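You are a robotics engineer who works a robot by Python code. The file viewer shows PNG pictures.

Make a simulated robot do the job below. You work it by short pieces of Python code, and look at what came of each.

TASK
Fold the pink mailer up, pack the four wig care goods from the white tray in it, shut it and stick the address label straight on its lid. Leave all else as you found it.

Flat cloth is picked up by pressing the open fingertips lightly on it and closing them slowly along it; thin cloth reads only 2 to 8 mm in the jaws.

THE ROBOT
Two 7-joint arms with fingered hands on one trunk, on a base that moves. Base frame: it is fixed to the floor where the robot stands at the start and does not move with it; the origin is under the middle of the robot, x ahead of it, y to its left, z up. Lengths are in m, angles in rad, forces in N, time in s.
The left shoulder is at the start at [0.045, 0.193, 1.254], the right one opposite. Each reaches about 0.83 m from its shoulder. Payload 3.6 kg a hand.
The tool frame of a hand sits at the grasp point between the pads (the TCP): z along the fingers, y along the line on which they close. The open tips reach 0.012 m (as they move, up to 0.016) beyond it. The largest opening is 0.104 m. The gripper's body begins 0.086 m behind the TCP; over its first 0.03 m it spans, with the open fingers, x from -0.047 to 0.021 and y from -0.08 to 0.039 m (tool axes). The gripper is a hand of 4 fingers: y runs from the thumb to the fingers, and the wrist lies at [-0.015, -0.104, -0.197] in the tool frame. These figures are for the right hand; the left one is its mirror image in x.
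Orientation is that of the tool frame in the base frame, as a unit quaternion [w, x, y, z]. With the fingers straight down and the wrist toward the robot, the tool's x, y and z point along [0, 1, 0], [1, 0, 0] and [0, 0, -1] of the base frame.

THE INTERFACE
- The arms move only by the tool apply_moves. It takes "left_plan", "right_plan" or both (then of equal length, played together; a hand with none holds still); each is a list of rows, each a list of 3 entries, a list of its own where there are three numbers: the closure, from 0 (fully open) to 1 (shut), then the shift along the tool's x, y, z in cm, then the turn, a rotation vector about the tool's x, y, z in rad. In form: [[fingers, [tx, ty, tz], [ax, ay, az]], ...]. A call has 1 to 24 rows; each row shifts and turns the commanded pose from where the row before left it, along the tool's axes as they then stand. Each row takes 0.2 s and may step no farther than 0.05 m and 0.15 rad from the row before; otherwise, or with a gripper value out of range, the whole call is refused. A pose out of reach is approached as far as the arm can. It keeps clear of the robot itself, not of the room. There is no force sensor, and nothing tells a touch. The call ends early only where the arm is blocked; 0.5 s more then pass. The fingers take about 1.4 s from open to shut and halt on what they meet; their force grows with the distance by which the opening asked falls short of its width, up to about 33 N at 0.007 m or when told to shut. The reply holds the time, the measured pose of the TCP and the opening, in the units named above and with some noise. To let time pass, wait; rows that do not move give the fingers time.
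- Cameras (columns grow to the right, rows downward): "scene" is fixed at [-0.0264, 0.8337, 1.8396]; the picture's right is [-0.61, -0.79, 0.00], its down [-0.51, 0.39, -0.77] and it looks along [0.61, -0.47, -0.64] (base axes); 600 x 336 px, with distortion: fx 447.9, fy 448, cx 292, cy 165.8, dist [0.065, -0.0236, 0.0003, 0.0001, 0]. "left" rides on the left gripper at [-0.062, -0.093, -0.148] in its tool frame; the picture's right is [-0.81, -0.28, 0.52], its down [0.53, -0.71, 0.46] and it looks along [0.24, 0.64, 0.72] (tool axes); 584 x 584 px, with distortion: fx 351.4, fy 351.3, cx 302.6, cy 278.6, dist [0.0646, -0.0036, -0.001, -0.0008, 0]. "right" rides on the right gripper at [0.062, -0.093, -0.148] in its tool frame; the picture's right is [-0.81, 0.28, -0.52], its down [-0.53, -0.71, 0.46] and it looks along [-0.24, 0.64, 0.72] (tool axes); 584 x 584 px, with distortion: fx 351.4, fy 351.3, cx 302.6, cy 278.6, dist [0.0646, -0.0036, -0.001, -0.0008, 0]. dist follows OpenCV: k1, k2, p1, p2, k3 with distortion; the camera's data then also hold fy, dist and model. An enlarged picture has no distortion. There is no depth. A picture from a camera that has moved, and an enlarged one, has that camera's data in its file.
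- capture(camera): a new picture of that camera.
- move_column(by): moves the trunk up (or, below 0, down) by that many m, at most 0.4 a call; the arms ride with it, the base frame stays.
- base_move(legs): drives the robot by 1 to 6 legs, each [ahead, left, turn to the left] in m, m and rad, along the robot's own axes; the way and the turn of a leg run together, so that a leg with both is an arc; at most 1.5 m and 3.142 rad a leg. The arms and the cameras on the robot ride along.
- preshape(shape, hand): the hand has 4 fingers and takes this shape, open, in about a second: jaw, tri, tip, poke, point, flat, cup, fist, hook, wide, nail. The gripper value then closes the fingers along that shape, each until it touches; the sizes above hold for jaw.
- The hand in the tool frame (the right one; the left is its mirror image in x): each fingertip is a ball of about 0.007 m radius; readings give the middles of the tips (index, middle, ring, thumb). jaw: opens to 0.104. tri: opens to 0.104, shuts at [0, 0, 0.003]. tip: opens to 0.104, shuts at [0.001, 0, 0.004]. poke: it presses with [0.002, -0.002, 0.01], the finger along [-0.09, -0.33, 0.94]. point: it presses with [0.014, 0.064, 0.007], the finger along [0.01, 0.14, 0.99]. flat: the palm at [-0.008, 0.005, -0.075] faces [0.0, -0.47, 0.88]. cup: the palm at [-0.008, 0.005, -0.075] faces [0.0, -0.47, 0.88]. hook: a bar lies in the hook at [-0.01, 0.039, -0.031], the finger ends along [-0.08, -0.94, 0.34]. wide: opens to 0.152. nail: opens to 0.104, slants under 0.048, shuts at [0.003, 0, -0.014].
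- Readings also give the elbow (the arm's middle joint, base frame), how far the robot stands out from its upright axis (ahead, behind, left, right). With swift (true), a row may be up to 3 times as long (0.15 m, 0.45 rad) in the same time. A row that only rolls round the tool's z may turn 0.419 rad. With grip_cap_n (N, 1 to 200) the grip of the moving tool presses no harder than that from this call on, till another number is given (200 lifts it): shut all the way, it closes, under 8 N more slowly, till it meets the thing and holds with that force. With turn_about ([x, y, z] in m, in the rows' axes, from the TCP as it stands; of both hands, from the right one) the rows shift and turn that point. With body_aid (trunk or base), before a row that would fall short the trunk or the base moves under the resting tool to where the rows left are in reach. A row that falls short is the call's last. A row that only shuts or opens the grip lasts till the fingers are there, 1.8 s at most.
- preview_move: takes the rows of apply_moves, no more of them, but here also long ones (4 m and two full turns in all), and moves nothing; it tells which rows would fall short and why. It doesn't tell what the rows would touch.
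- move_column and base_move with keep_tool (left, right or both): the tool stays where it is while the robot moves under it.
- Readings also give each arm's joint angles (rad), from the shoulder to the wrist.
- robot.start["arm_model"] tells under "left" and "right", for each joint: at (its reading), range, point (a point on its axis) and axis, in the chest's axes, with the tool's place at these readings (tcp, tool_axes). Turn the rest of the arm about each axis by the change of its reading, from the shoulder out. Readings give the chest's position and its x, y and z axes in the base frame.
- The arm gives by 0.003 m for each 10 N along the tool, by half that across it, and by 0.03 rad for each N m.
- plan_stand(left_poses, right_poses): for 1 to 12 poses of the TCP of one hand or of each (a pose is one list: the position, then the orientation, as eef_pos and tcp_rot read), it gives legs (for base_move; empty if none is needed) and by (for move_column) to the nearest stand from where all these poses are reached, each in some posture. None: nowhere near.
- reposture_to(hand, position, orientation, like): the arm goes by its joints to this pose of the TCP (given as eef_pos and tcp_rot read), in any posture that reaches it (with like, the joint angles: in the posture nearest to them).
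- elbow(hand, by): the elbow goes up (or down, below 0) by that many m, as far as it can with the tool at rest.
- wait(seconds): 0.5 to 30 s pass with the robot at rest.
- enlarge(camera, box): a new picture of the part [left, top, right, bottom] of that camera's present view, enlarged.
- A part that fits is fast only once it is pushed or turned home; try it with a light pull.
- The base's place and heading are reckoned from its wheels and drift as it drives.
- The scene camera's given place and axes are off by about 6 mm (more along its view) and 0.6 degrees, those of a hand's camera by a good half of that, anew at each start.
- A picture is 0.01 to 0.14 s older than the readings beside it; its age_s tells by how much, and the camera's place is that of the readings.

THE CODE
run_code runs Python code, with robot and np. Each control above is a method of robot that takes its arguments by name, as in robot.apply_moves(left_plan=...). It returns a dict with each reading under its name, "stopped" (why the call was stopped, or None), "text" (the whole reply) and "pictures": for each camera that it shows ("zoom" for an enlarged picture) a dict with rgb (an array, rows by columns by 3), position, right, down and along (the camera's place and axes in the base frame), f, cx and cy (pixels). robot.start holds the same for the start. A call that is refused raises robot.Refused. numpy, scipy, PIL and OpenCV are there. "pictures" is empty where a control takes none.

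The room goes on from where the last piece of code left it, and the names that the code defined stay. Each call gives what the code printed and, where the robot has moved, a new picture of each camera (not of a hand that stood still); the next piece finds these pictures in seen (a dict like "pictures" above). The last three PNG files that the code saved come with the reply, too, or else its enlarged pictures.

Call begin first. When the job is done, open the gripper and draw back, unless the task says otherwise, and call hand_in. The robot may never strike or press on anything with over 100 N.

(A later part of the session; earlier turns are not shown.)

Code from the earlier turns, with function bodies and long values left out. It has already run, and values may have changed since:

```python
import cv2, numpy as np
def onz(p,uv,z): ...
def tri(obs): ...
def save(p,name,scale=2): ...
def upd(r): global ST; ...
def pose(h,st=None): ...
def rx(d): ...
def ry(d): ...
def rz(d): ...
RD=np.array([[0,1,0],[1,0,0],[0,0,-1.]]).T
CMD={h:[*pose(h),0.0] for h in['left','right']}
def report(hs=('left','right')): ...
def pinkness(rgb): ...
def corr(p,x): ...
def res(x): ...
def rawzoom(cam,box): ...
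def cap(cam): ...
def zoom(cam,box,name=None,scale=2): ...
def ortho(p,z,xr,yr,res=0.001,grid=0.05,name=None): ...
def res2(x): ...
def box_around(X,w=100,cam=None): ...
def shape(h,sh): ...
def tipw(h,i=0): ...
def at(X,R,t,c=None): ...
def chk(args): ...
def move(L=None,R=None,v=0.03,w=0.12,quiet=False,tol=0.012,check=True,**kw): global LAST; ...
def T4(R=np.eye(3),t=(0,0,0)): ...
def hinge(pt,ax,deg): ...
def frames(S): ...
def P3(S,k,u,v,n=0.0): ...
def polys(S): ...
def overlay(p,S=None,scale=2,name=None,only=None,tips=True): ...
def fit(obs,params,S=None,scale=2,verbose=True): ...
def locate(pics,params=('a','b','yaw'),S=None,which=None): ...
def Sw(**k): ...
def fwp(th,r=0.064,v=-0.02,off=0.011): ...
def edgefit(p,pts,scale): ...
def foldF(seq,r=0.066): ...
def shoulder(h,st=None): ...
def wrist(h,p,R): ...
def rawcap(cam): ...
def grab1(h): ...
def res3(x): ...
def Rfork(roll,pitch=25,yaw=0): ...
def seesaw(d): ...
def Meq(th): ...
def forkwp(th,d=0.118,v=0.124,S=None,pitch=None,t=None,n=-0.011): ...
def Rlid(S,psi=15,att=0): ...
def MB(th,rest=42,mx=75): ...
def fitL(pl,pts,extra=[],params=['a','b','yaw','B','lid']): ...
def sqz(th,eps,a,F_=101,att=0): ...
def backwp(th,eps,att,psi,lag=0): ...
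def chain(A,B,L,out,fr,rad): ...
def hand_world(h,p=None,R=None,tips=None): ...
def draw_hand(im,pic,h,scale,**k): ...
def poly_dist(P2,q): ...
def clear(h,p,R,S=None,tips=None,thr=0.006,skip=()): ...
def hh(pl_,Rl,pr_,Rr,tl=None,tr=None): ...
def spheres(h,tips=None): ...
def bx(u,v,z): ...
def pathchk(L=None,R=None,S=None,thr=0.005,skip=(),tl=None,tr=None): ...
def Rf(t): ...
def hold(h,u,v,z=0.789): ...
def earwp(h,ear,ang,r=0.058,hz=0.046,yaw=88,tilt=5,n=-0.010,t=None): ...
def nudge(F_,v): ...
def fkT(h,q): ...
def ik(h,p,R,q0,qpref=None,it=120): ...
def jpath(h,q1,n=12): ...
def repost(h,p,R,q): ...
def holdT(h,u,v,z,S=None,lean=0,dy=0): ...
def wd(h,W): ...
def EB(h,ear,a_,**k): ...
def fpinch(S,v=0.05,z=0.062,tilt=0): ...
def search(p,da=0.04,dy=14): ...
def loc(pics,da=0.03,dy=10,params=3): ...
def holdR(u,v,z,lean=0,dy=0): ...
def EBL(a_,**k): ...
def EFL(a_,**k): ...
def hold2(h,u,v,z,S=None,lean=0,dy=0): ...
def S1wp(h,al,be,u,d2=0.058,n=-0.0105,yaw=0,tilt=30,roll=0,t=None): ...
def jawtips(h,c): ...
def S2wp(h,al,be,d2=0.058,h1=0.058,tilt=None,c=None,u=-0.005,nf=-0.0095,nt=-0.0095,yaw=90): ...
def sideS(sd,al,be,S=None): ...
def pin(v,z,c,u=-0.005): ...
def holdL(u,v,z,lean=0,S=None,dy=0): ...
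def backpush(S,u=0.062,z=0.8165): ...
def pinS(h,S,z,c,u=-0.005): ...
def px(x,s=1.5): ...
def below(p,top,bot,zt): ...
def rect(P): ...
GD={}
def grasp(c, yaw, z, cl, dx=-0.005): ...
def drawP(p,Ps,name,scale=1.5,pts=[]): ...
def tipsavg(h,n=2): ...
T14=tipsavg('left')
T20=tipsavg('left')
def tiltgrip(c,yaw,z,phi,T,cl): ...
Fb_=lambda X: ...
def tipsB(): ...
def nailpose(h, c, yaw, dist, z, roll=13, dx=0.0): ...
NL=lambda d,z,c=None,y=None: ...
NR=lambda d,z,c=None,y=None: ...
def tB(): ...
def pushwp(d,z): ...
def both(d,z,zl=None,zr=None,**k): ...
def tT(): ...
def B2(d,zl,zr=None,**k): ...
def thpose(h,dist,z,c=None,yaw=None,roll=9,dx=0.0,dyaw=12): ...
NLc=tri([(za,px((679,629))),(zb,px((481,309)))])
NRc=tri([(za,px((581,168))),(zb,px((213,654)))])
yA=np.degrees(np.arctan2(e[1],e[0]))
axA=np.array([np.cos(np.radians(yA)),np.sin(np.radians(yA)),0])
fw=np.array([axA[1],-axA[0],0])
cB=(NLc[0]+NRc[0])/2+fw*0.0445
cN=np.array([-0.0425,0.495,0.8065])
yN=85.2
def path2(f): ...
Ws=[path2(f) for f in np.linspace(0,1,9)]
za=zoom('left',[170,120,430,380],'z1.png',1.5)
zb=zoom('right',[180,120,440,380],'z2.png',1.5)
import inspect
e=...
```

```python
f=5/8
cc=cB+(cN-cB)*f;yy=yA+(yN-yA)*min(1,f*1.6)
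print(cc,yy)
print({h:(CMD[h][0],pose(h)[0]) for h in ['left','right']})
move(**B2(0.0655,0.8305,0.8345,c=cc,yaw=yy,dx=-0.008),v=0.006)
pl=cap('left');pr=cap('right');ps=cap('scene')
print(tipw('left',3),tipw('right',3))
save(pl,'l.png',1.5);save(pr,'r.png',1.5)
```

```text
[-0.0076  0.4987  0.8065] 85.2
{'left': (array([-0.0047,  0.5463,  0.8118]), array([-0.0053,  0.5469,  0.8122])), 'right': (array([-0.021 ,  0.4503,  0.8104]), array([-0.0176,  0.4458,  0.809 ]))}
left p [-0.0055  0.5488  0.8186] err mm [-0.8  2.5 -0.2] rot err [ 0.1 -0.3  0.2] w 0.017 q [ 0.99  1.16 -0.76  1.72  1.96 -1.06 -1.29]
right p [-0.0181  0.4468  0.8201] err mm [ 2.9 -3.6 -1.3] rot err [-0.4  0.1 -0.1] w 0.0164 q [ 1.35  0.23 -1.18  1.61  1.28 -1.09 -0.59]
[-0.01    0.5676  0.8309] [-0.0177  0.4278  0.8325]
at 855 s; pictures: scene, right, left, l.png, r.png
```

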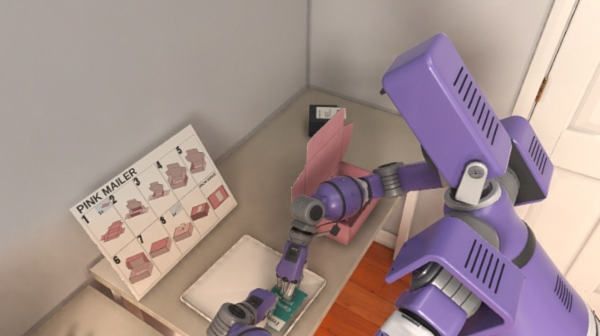

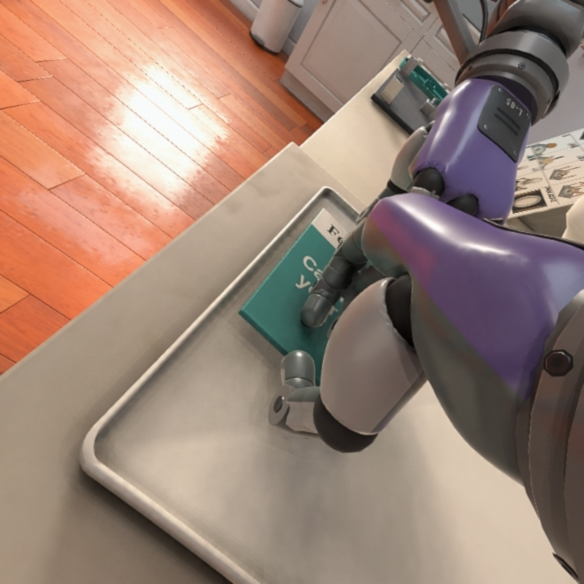

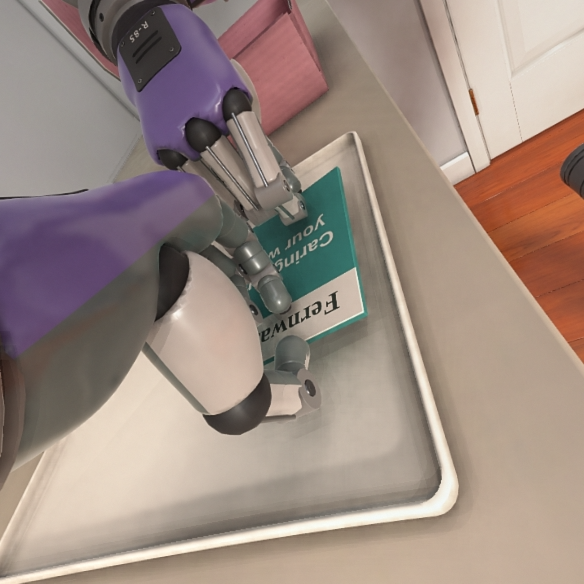

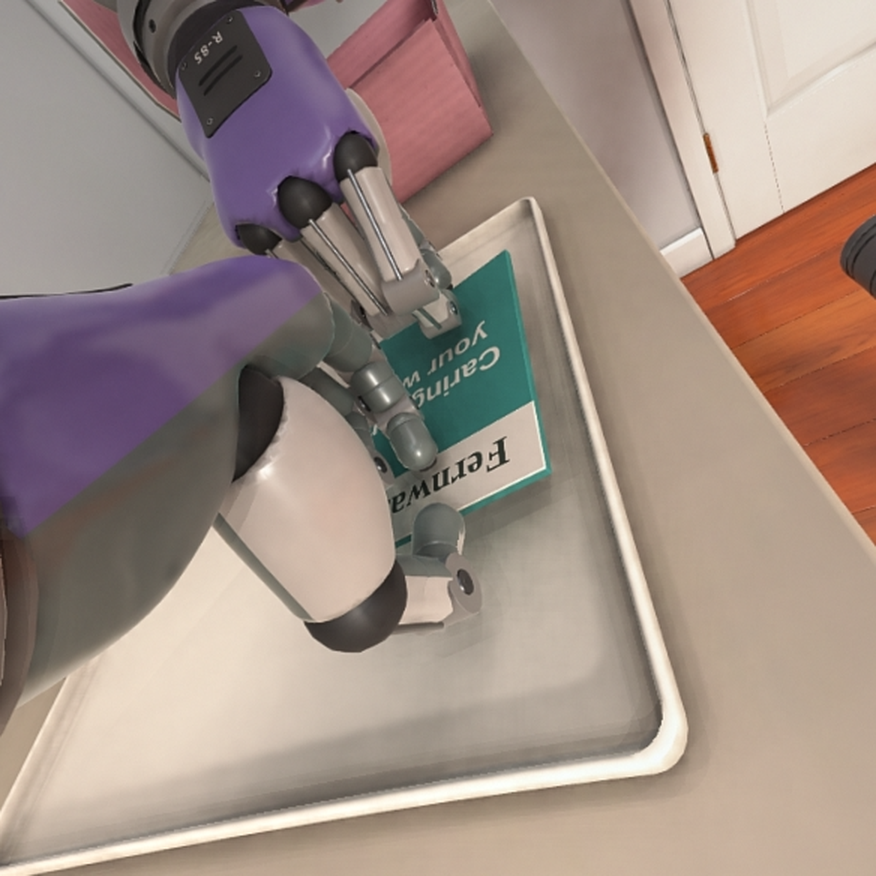

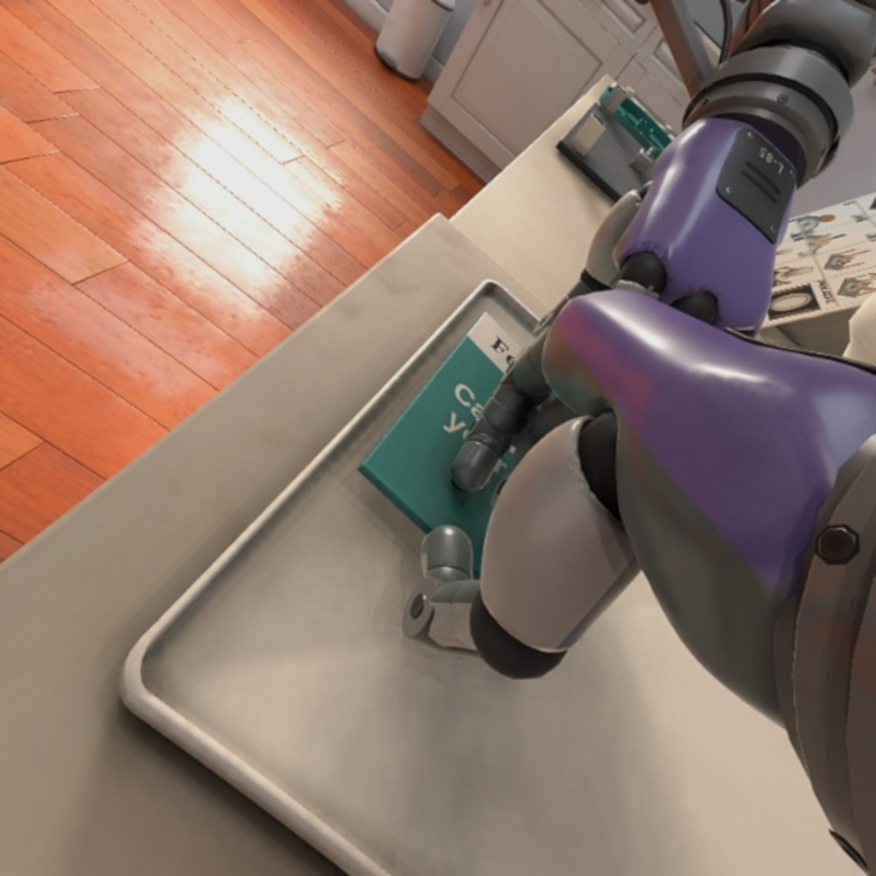

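```python
za=zoom('left',[270,130,430,350],'za.png',1.5)
zb=zoom('right',[210,180,370,380],'zb.png',1.5)
print(tri([(pl,np.array([550,470])/1.5),(pr,np.array([485,314])/1.5)]))
print(tri([(pl,np.array([510,252])/1.5),(pr,np.array([360,466])/1.5)]))
```

```text
(array([-0.0479,  0.5619,  0.8276]), [0.0002, 0.0002])
(array([-0.0572,  0.4387,  0.827 ]), [0.0002, 0.0002])
at 855 s; pictures: za.png, zb.png
```

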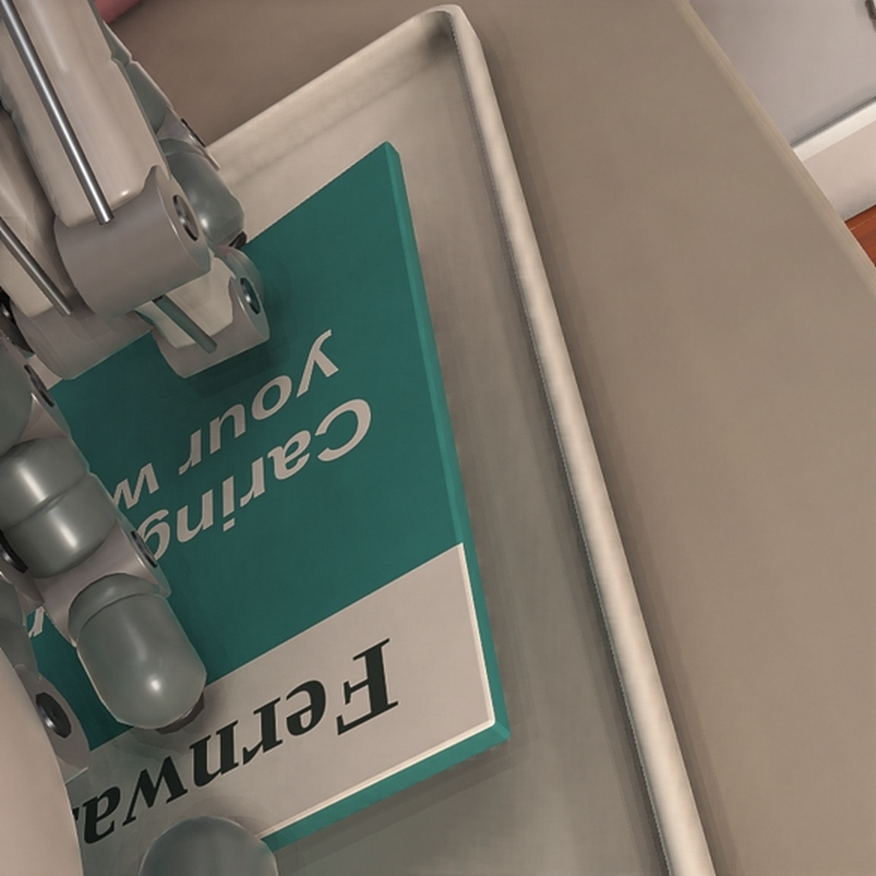

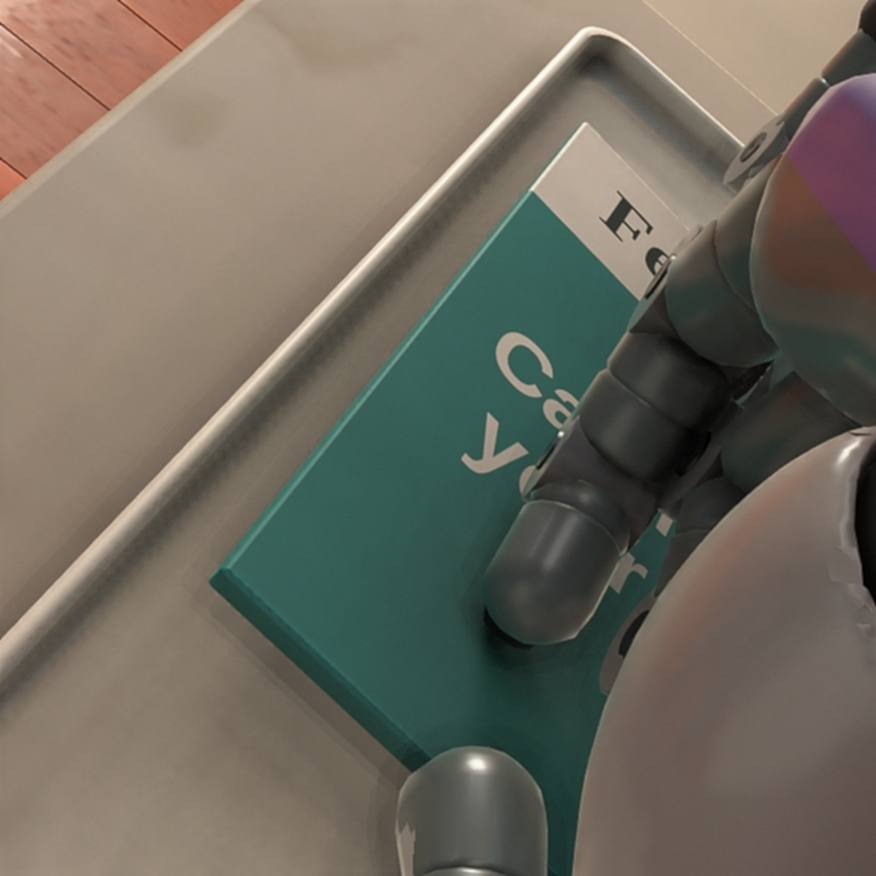

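```python
for f in [6/8,7/8,1.0]:
    cc=cB+(cN-cB)*f
    move(**B2(0.0655,0.8305,0.8345,c=cc,yaw=yN,dx=-0.008),v=0.008,quiet=True)
report(['left','right'])
pl=cap('left');pr=cap('right')
print(tipw('left',3),tipw('right',3))
za=zoom('left',[250,110,450,370],'za.png',1.5)
zb=zoom('right',[190,160,390,400],'zb.png',1.5)
```

```text
left p [-0.0383  0.5428  0.8182] err mm [ 1.2  0.2 -0.6] rot err [ 0.1 -0.4  0.2] w 0.017 q [ 0.89  1.26 -0.74  1.86  1.98 -0.96 -1.28]
right p [-0.0546  0.4428  0.8205] err mm [ 1.2 -3.9 -0.9] rot err [-0.4  0.1 -0. ] w 0.0164 q [ 1.32  0.28 -1.22  1.75  1.21 -1.08 -0.48]
[-0.0429  0.5615  0.8305] [-0.0548  0.424   0.8331]
at 858 s; pictures: scene, right, left, za.png, zb.png
```

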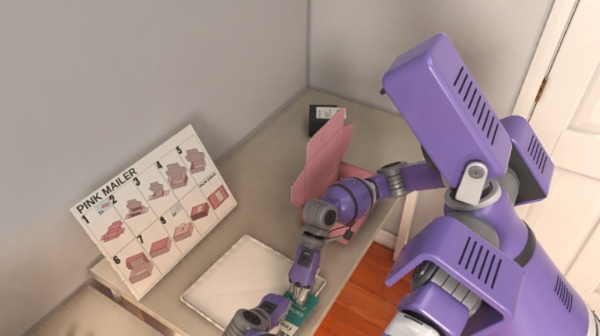

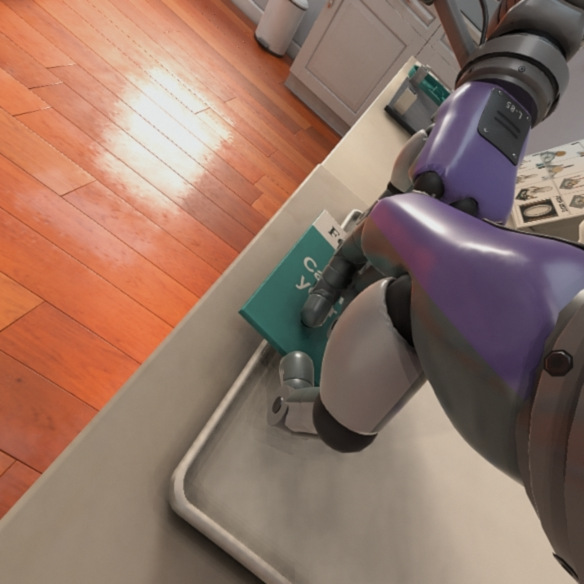

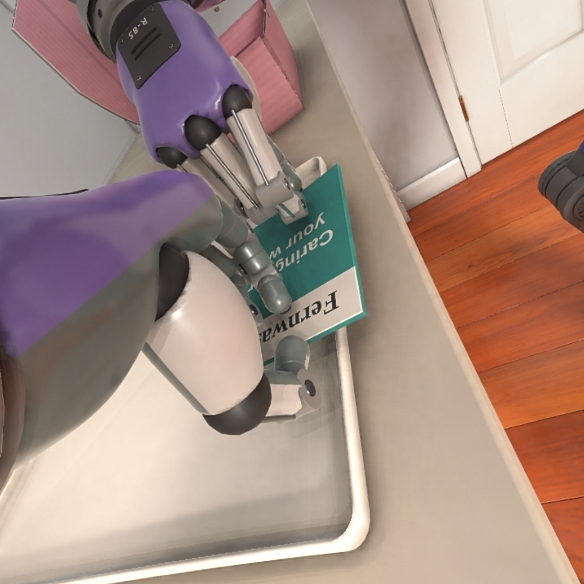

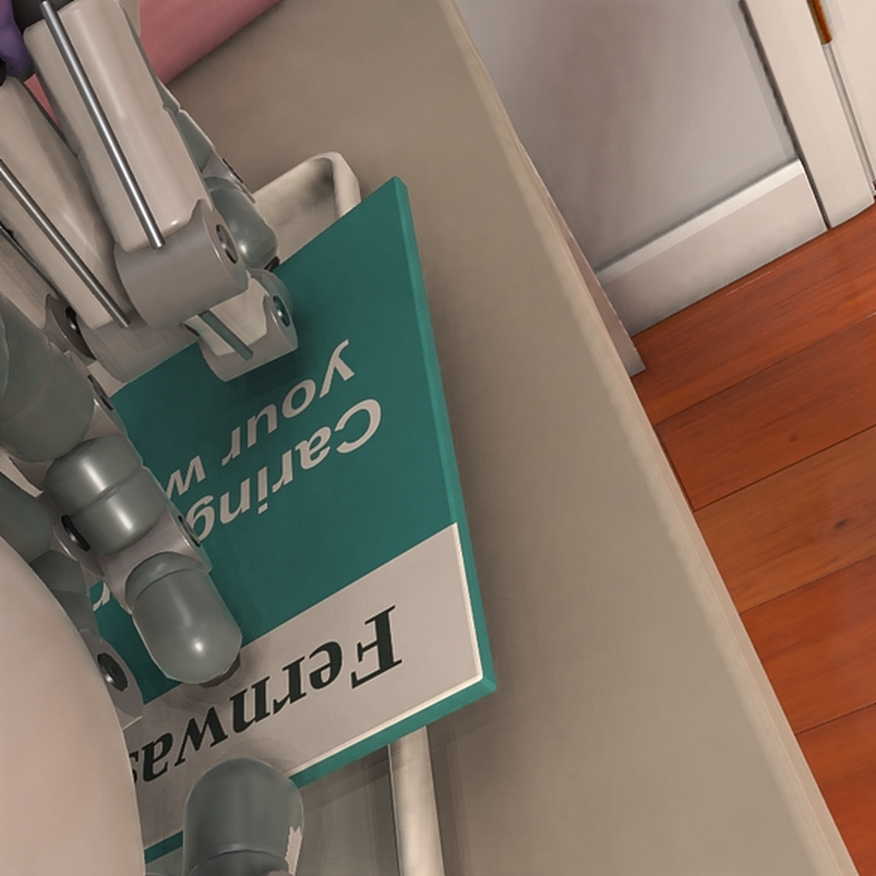

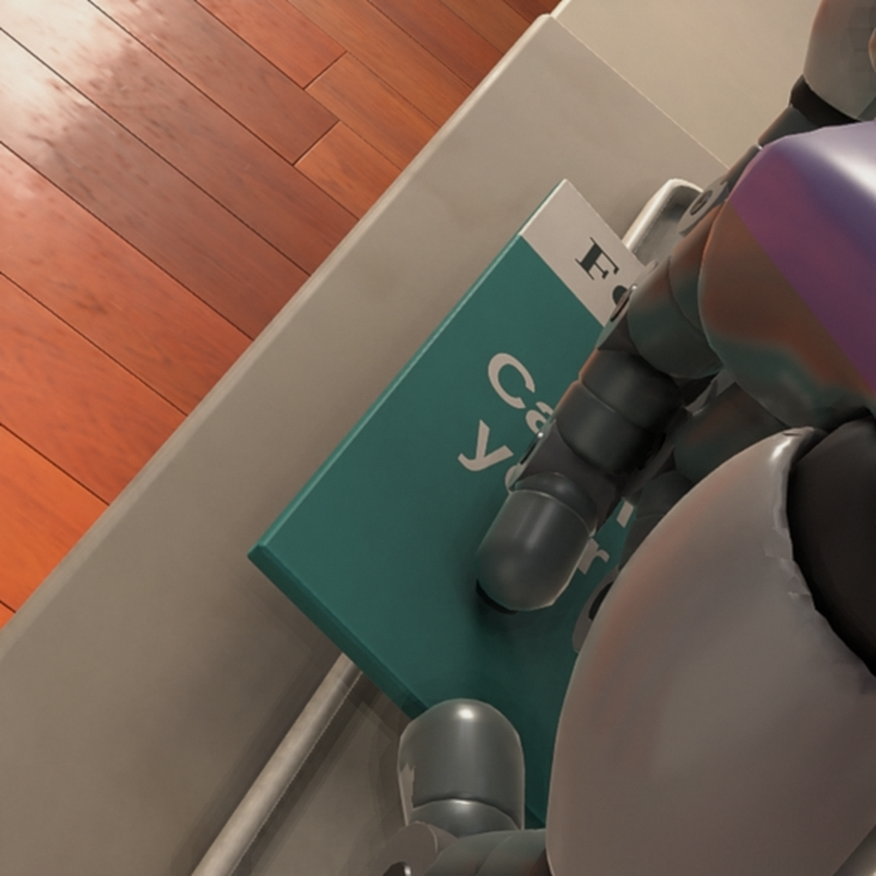

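```python
move(**B2(0.0655,0.8265,0.8295,c=cN,yaw=yN,dx=-0.008),v=0.005,quiet=True)
move(**B2(0.076,0.8275,0.8305,c=cN,yaw=yN,dx=-0.008),v=0.005,quiet=True)
move(**B2(0.080,0.87,0.87,c=cN,yaw=yN,dx=-0.008),v=0.02)
pl=cap('left');pr=cap('right')
save(pl,'l.png',1.5);save(pr,'r.png',1.5)
```

```text
left p [-0.039   0.5561  0.8585] err mm [-0.7 -0.9  0.2] rot err [-0.  -0.3  0.3] w 0.0154 q [ 0.9   1.34 -0.68  1.9   2.05 -1.02 -1.26]
right p [-0.0553  0.4306  0.8566] err mm [ 1.8 -1.6 -0.3] rot err [-0.1  0.   0.1] w 0.016 q [ 1.36  0.32 -1.18  1.84  1.25 -1.13 -0.42]
at 861 s; pictures: scene, right, left, l.png, r.png
```

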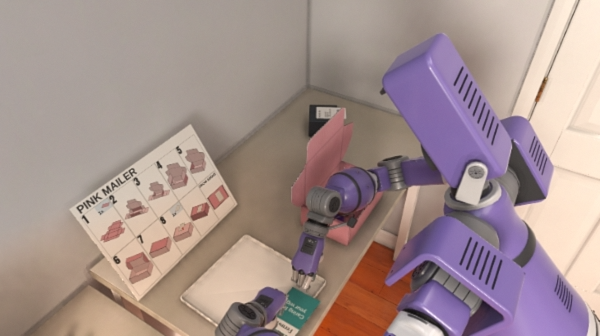

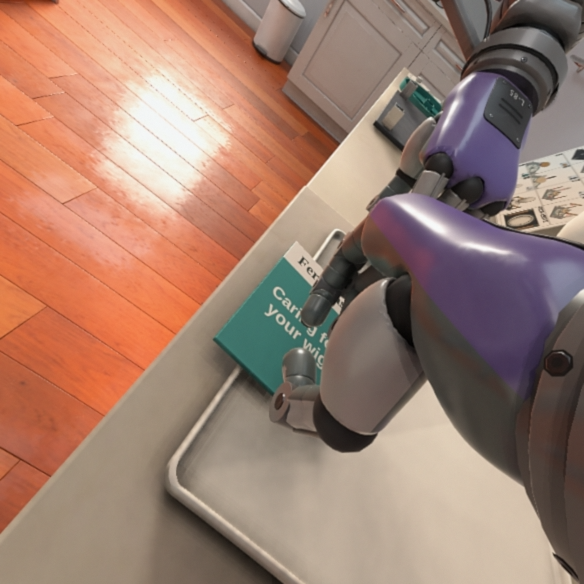

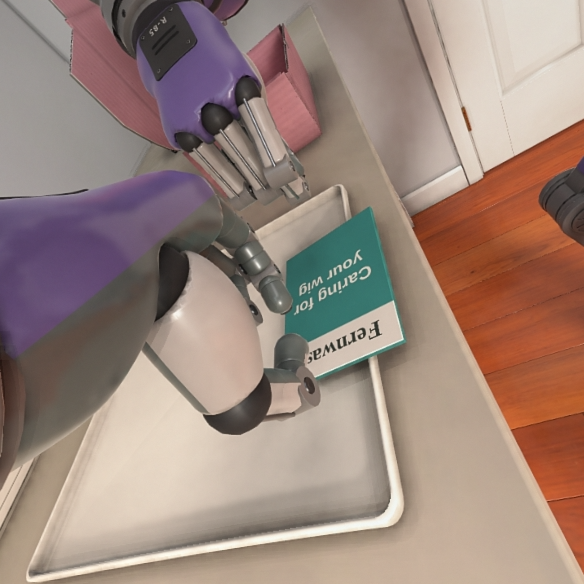

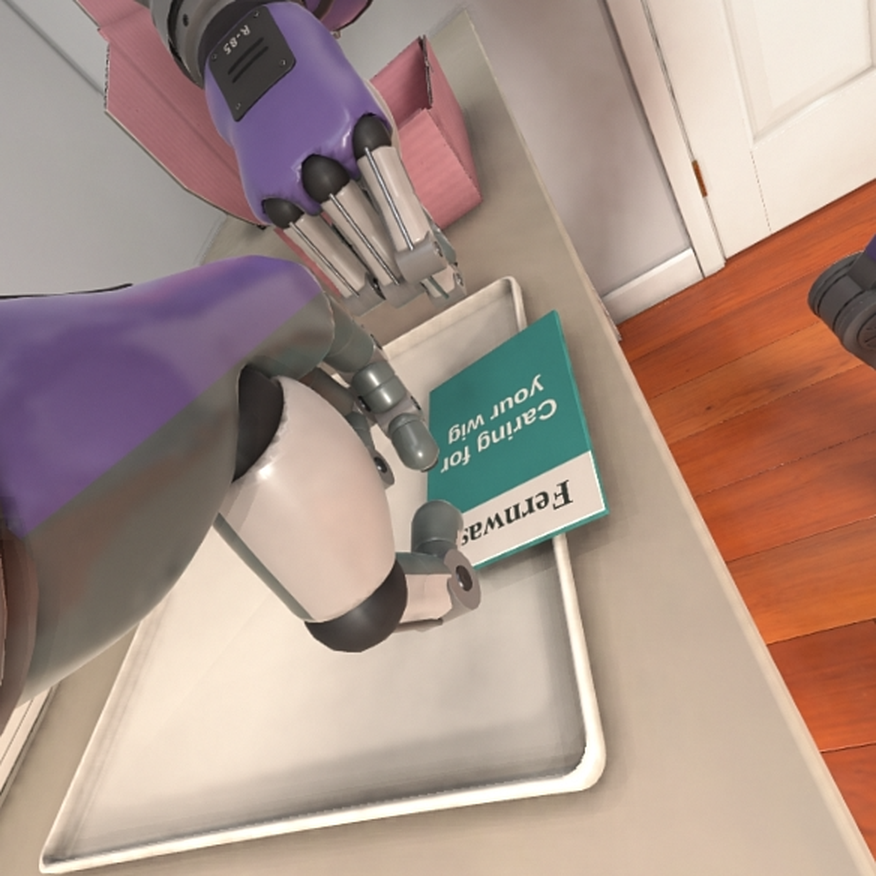

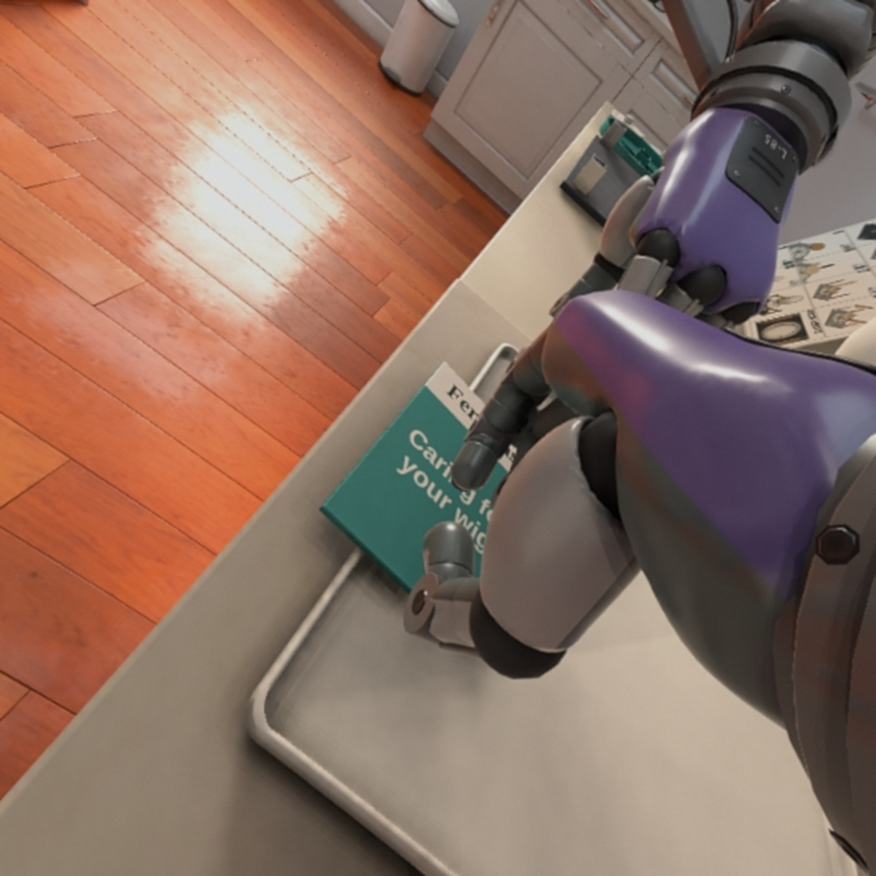

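```python
za=zoom('left',[260,190,430,400],'za.png',1.5)
zb=zoom('right',[195,220,375,410],'zb.png',1.5)
print(tri([(pl,px([604,511])),(pr,px([444,363]))]))
print(tri([(pl,px([554,311])),(pr,px([323,508]))]))
print(onz(pl,px([429,391]),0.8065))
print(GD)
```

```text
(array([-0.0825,  0.5564,  0.817 ]), [0.0008, 0.0008])
(array([-0.0921,  0.4324,  0.8167]), [0.0009, 0.0009])
[-0.0052  0.4243  0.8065]
{'book': array([[-0.0145,  0.4693,  0.8065],
       [ 0.0348,  0.5804,  0.8065],
       [ 0.1155,  0.5456,  0.8065],
       [ 0.0662,  0.4345,  0.8065]])}
at 861 s; pictures: za.png, zb.png
```

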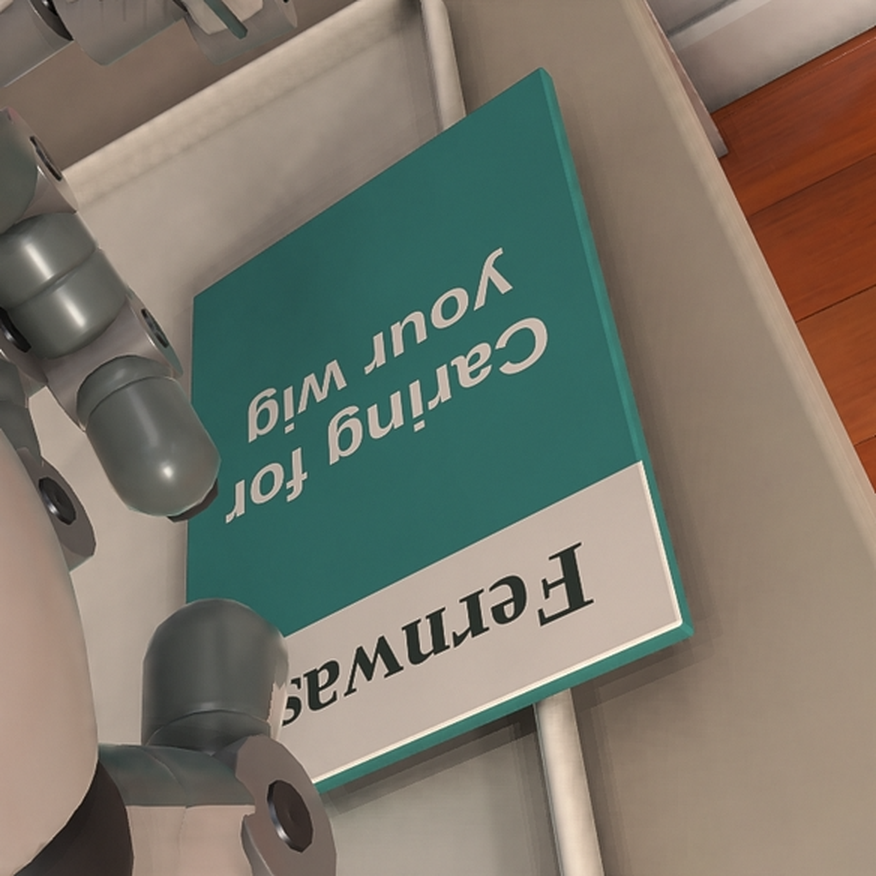

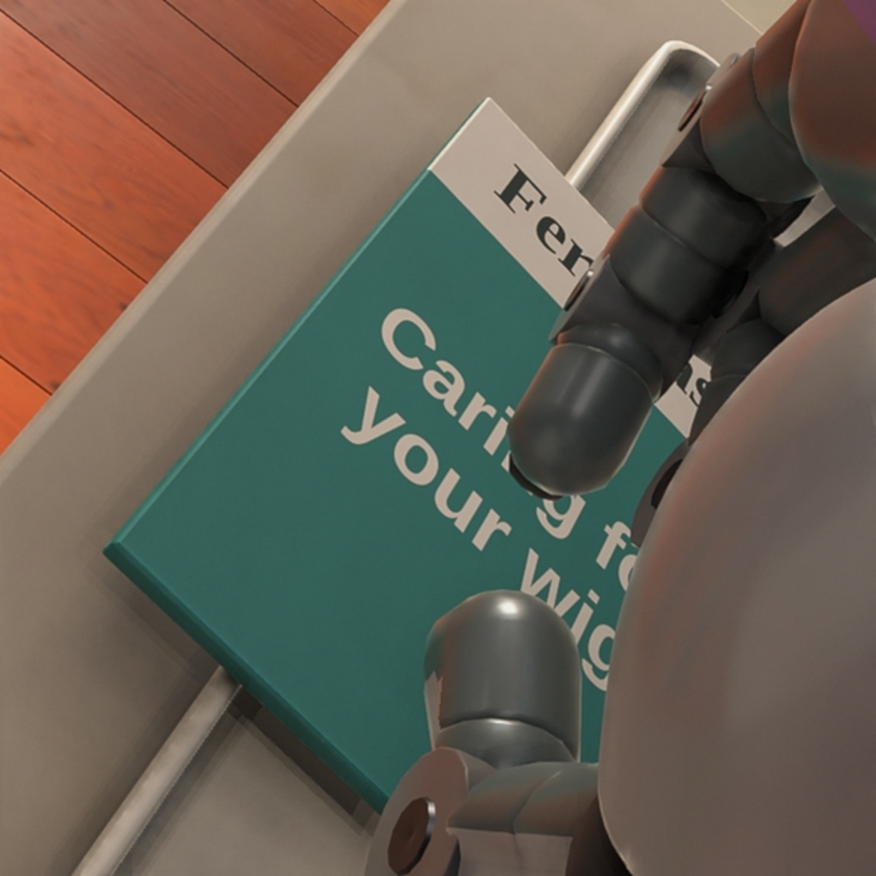

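```python
Cb=np.array([-0.0434,0.4909]);yb=85.5
move(R=[(np.array([-0.06,0.42,0.90]),CMD['right'][1],0.85),(np.array([-0.07,0.27,0.92]),CMD['right'][1],0.85)],
     L=[(np.array([-0.04,0.55,0.90]),CMD['left'][1],0.85),(np.array([-0.04,0.52,0.90]),rz(yb-180)@RD,0.85)],v=0.03)
shape('left','wide')
print(T14,T20)
move(L=[(None,None,0.08)])
T08=tipsavg('left');print(T08)
```

```text
left p [-0.0405  0.5179  0.9001] err mm [-0.5 -2.1  0.1] rot err [-0.1  0.   0.2] w 0.0154 q [ 1.16  1.17 -0.71  2.    1.82 -1.33 -1.01]
right p [-0.0683  0.2693  0.92  ] err mm [ 1.7 -0.7  0. ] rot err [-0.1  0.   0.1] w 0.016 q [ 1.32  0.8  -0.92  2.17  1.59 -1.23 -0.56]
[[-0.0057  0.0718 -0.0058]
 [ 0.0108  0.0721 -0.0053]
 [ 0.0277  0.0729 -0.0082]
 [ 0.0004 -0.0735 -0.0063]] [[-0.0055  0.0669 -0.0017]
 [ 0.01    0.069  -0.0014]
 [ 0.0266  0.0686 -0.005 ]
 [-0.0001 -0.0676 -0.0032]]
left p [-0.0403  0.5179  0.9001] err mm [-0.3 -2.1  0.1] rot err [-0.2  0.1  0.2] w 0.1417 q [ 1.16  1.17 -0.71  2.    1.82 -1.33 -1.01]
[[-0.0065  0.076  -0.0089]
 [ 0.0111  0.0769 -0.0082]
 [ 0.0287  0.0783 -0.0118]
 [-0.0003 -0.0786 -0.0091]]
at 866 s; pictures: scene, right, left
```

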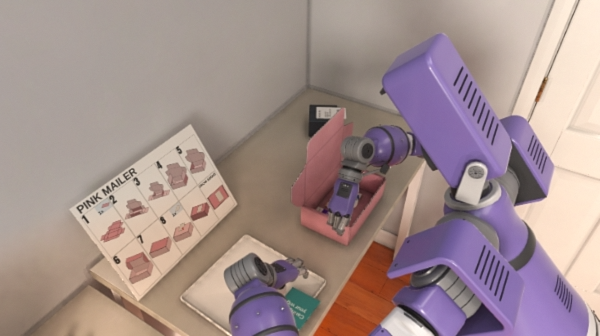

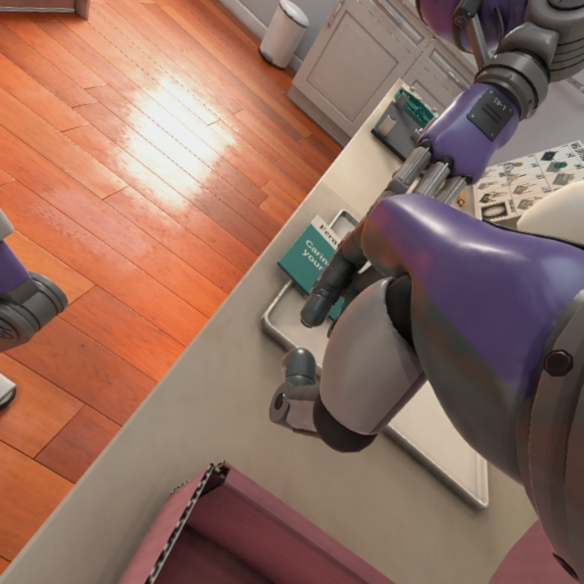

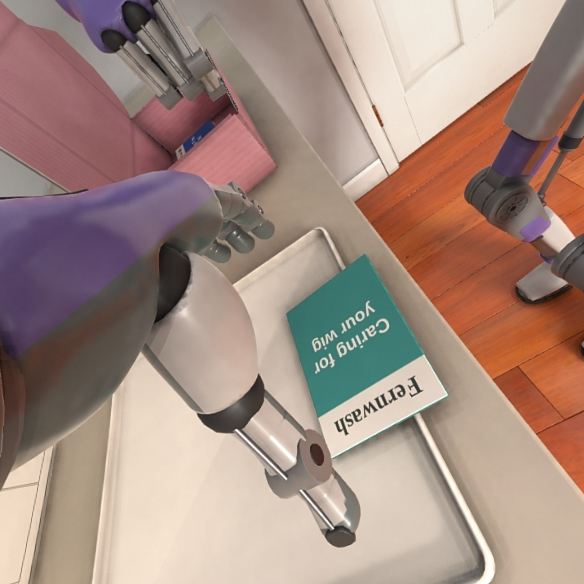

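```python
T18=T14+(T20-T14)*(4/6)
def widegrip(c,yaw,z,cl,phi=-2,dx=0.0):
    R=rz(yaw)@RD@ry(phi)@rx(-0.5)
    m=(T18[3]+(T18[0]+T18[1])/2)/2
    m=np.array([0,m[1],m[2]])
    return at(np.array([c[0],c[1],z])+R@np.array([dx,0,0]),R,m,cl)
g=widegrip(Cb,yb-180,0.8118,0.10,dx=-0.002)
print([np.round(g[0]+g[1]@t,4) for t in T18])
up_=(g[0]+np.array([0,0,0.025]),g[1],0.10)
move(L=[up_],v=0.03,quiet=True)
move(L=[g],v=0.008)
Tn=tipsavg('left');p,R=pose('left');print([np.round(p+R@t,4) for t in Tn])
pl=cap('left')
za=zoom('left',[230,170,470,520],'za.png',1.5)
zb=zoom('right',[250,180,400,330],'zb.png',1.5)
```

```text
[array([-0.0563,  0.423 ,  0.8122]), array([-0.0407,  0.4203,  0.8113]), array([-0.0239,  0.419 ,  0.814 ]), array([-0.0399,  0.5603,  0.8119])]
left p [-0.045   0.4897  0.8088] err mm [ 0.6 -1.1  0.5] rot err [-0.2 -0.3  0.2] w 0.1382 q [ 1.06  1.05 -0.85  1.91  1.68 -1.19 -1.07]
[array([-0.0562,  0.4158,  0.8185]), array([-0.0397,  0.4133,  0.817 ]), array([-0.023 ,  0.4119,  0.8195]), array([-0.0394,  0.5659,  0.8166])]
at 869 s; pictures: scene, left, za.png, zb.png
```

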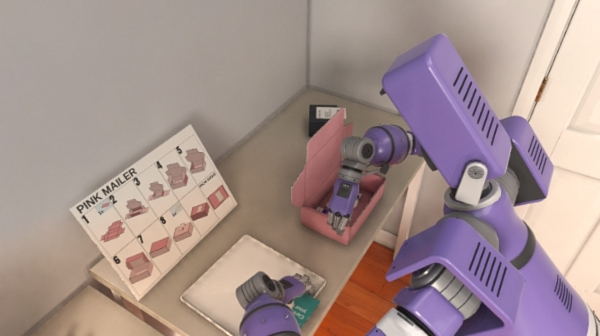

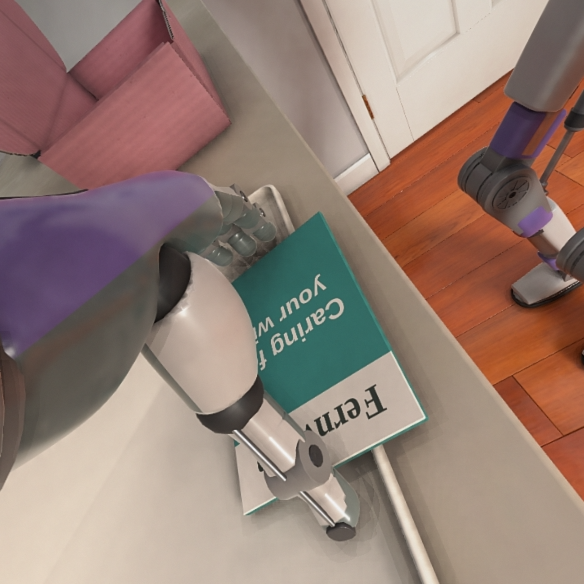

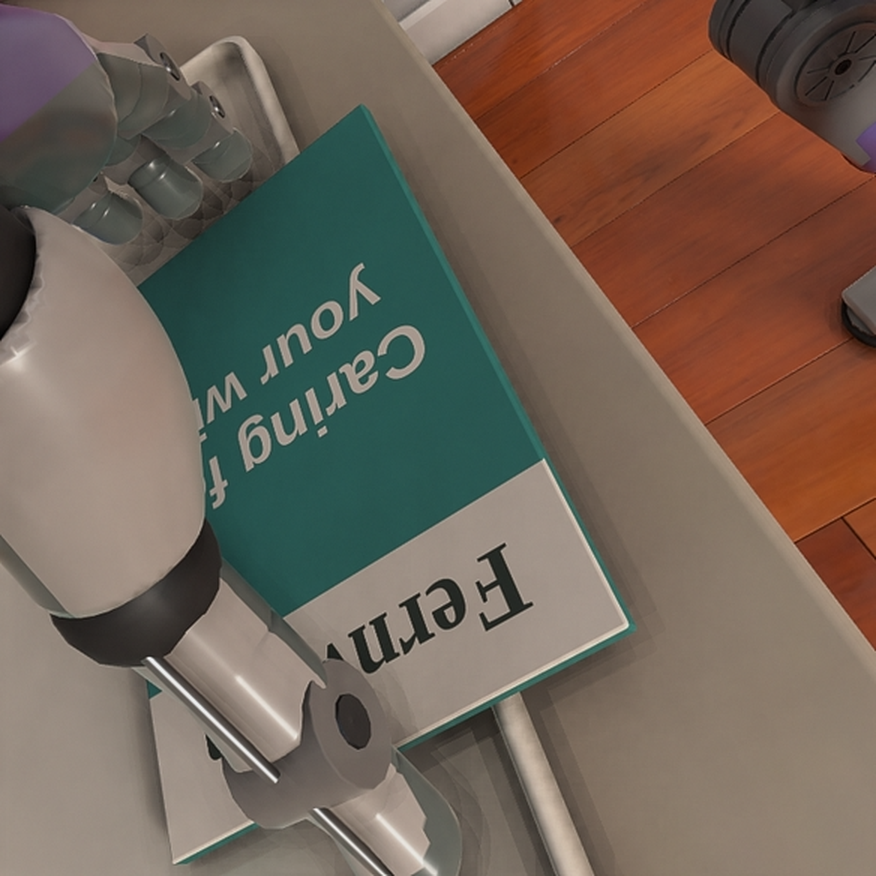

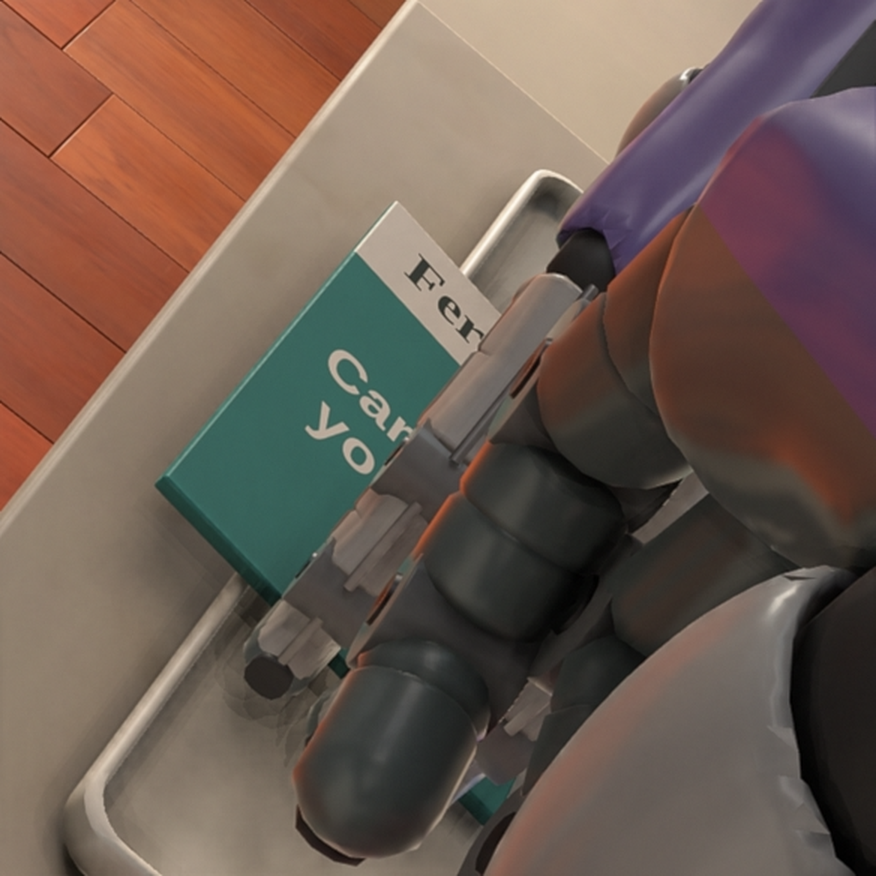

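```python
g=widegrip(Cb+np.array([0,0.001]),yb-180,0.8108,0.10,dx=-0.002)
move(L=[g],v=0.008,quiet=True)
move(L=[(None,None,0.16)],grip_cap_n=9,quiet=True)
Tn=tipsavg('left');p,R=pose('left');print([np.round(p+R@t,4) for t in Tn])
move(L=[(None,None,0.24)],grip_cap_n=9)
Tn=tipsavg('left');p,R=pose('left');print([np.round(p+R@t,4) for t in Tn])
za=zoom('left',[230,170,470,520],'za.png',1.5)
zb=zoom('right',[250,180,400,330],'zb.png',1.5)
```

```text
[array([-0.0565,  0.4206,  0.8137]), array([-0.0398,  0.4185,  0.8122]), array([-0.0234,  0.4176,  0.8161]), array([-0.0399,  0.5608,  0.8117])]
left p [-0.0453  0.4909  0.8094] err mm [ 0.3 -1.   2.1] rot err [-0.5 -0.4  0.1] w 0.123 q [ 1.06  1.06 -0.85  1.91  1.68 -1.19 -1.08]
[array([-0.0568,  0.4242,  0.8136]), array([-0.0392,  0.4222,  0.8122]), array([-0.0231,  0.4225,  0.8134]), array([-0.0389,  0.5601,  0.812 ])]
at 874 s; pictures: scene, left, za.png, zb.png
```

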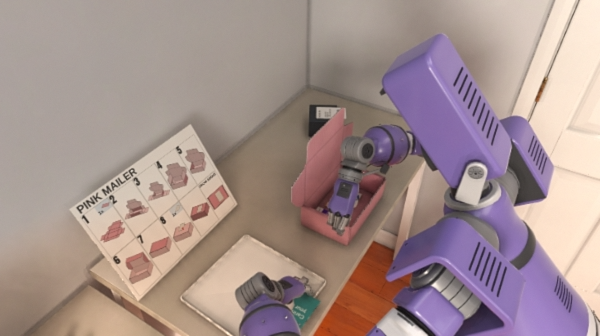

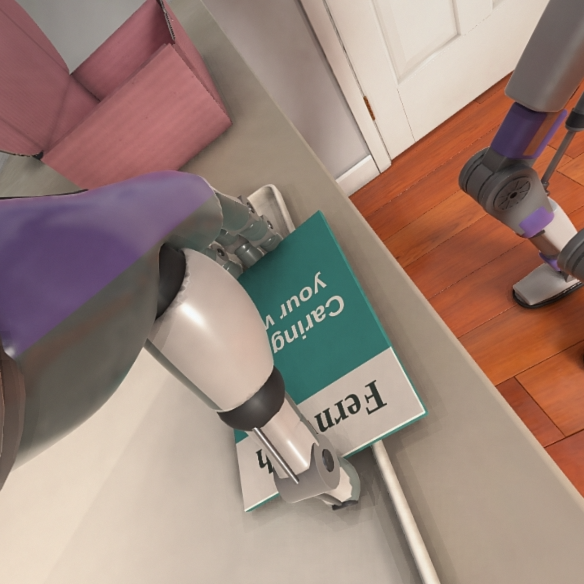

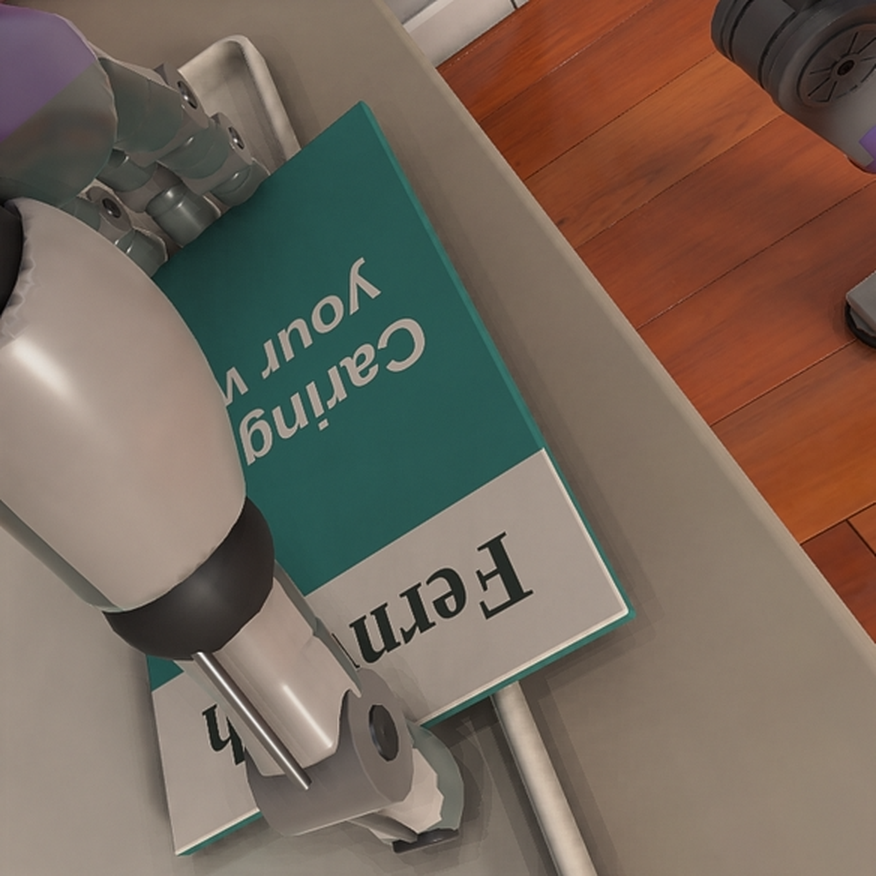

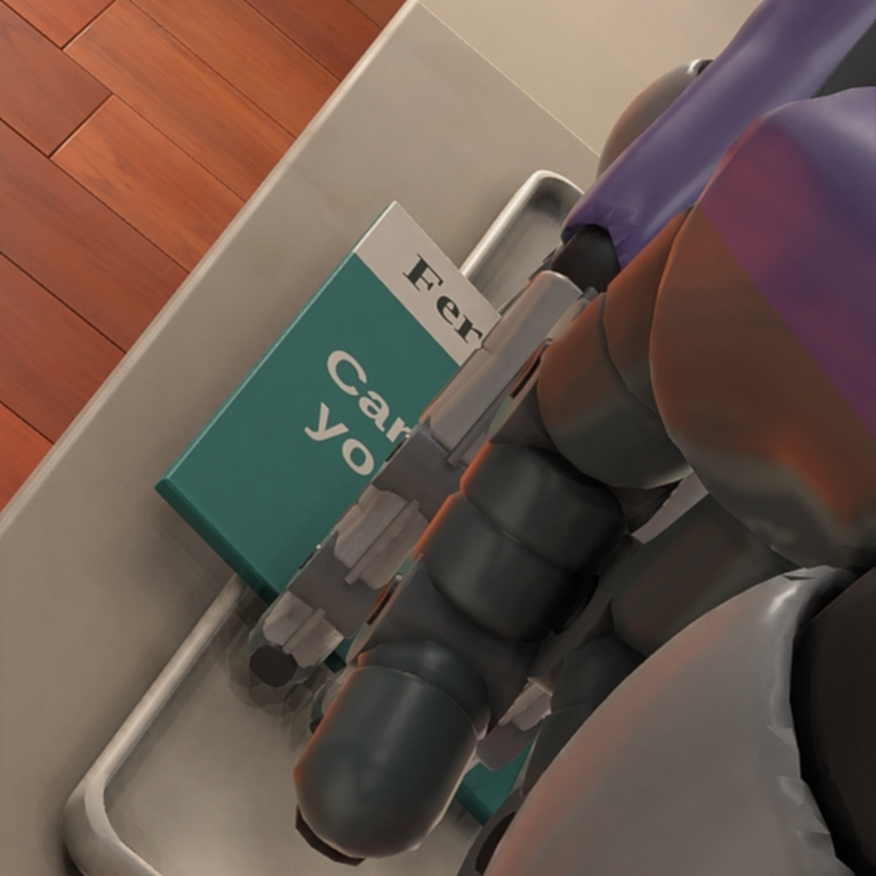

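```python
move(L=[(CMD['left'][0]+np.array([0,0,0.003]),None,0.30)],v=0.002,grip_cap_n=9)
move(L=[(CMD['left'][0]+np.array([0,0,0.02]),None,0.30)],v=0.004,grip_cap_n=9)
Tn=tipsavg('left');p,R=pose('left');print([np.round(p+R@t,4) for t in Tn])
za=zoom('left',[230,170,470,520],'za.png',1.5)
zb=zoom('right',[250,180,400,330],'zb.png',1.5)
```

```text
left p [-0.0451  0.4902  0.8108] err mm [ 0.4 -1.7  0.5] rot err [-0.3 -0.1  0.1] w 0.1229 q [ 1.06  1.06 -0.85  1.91  1.68 -1.19 -1.07]
left p [-0.0467  0.4903  0.8315] err mm [-1.2 -1.6  1.2] rot err [-0.3 -0.1  0.1] w 0.1224 q [ 1.09  1.07 -0.83  1.95  1.7  -1.22 -1.03]
[array([-0.0584,  0.4239,  0.8347]), array([-0.041 ,  0.4221,  0.8327]), array([-0.0245,  0.4218,  0.8361]), array([-0.0414,  0.5578,  0.8341])]
at 877 s; pictures: scene, left, za.png, zb.png
```

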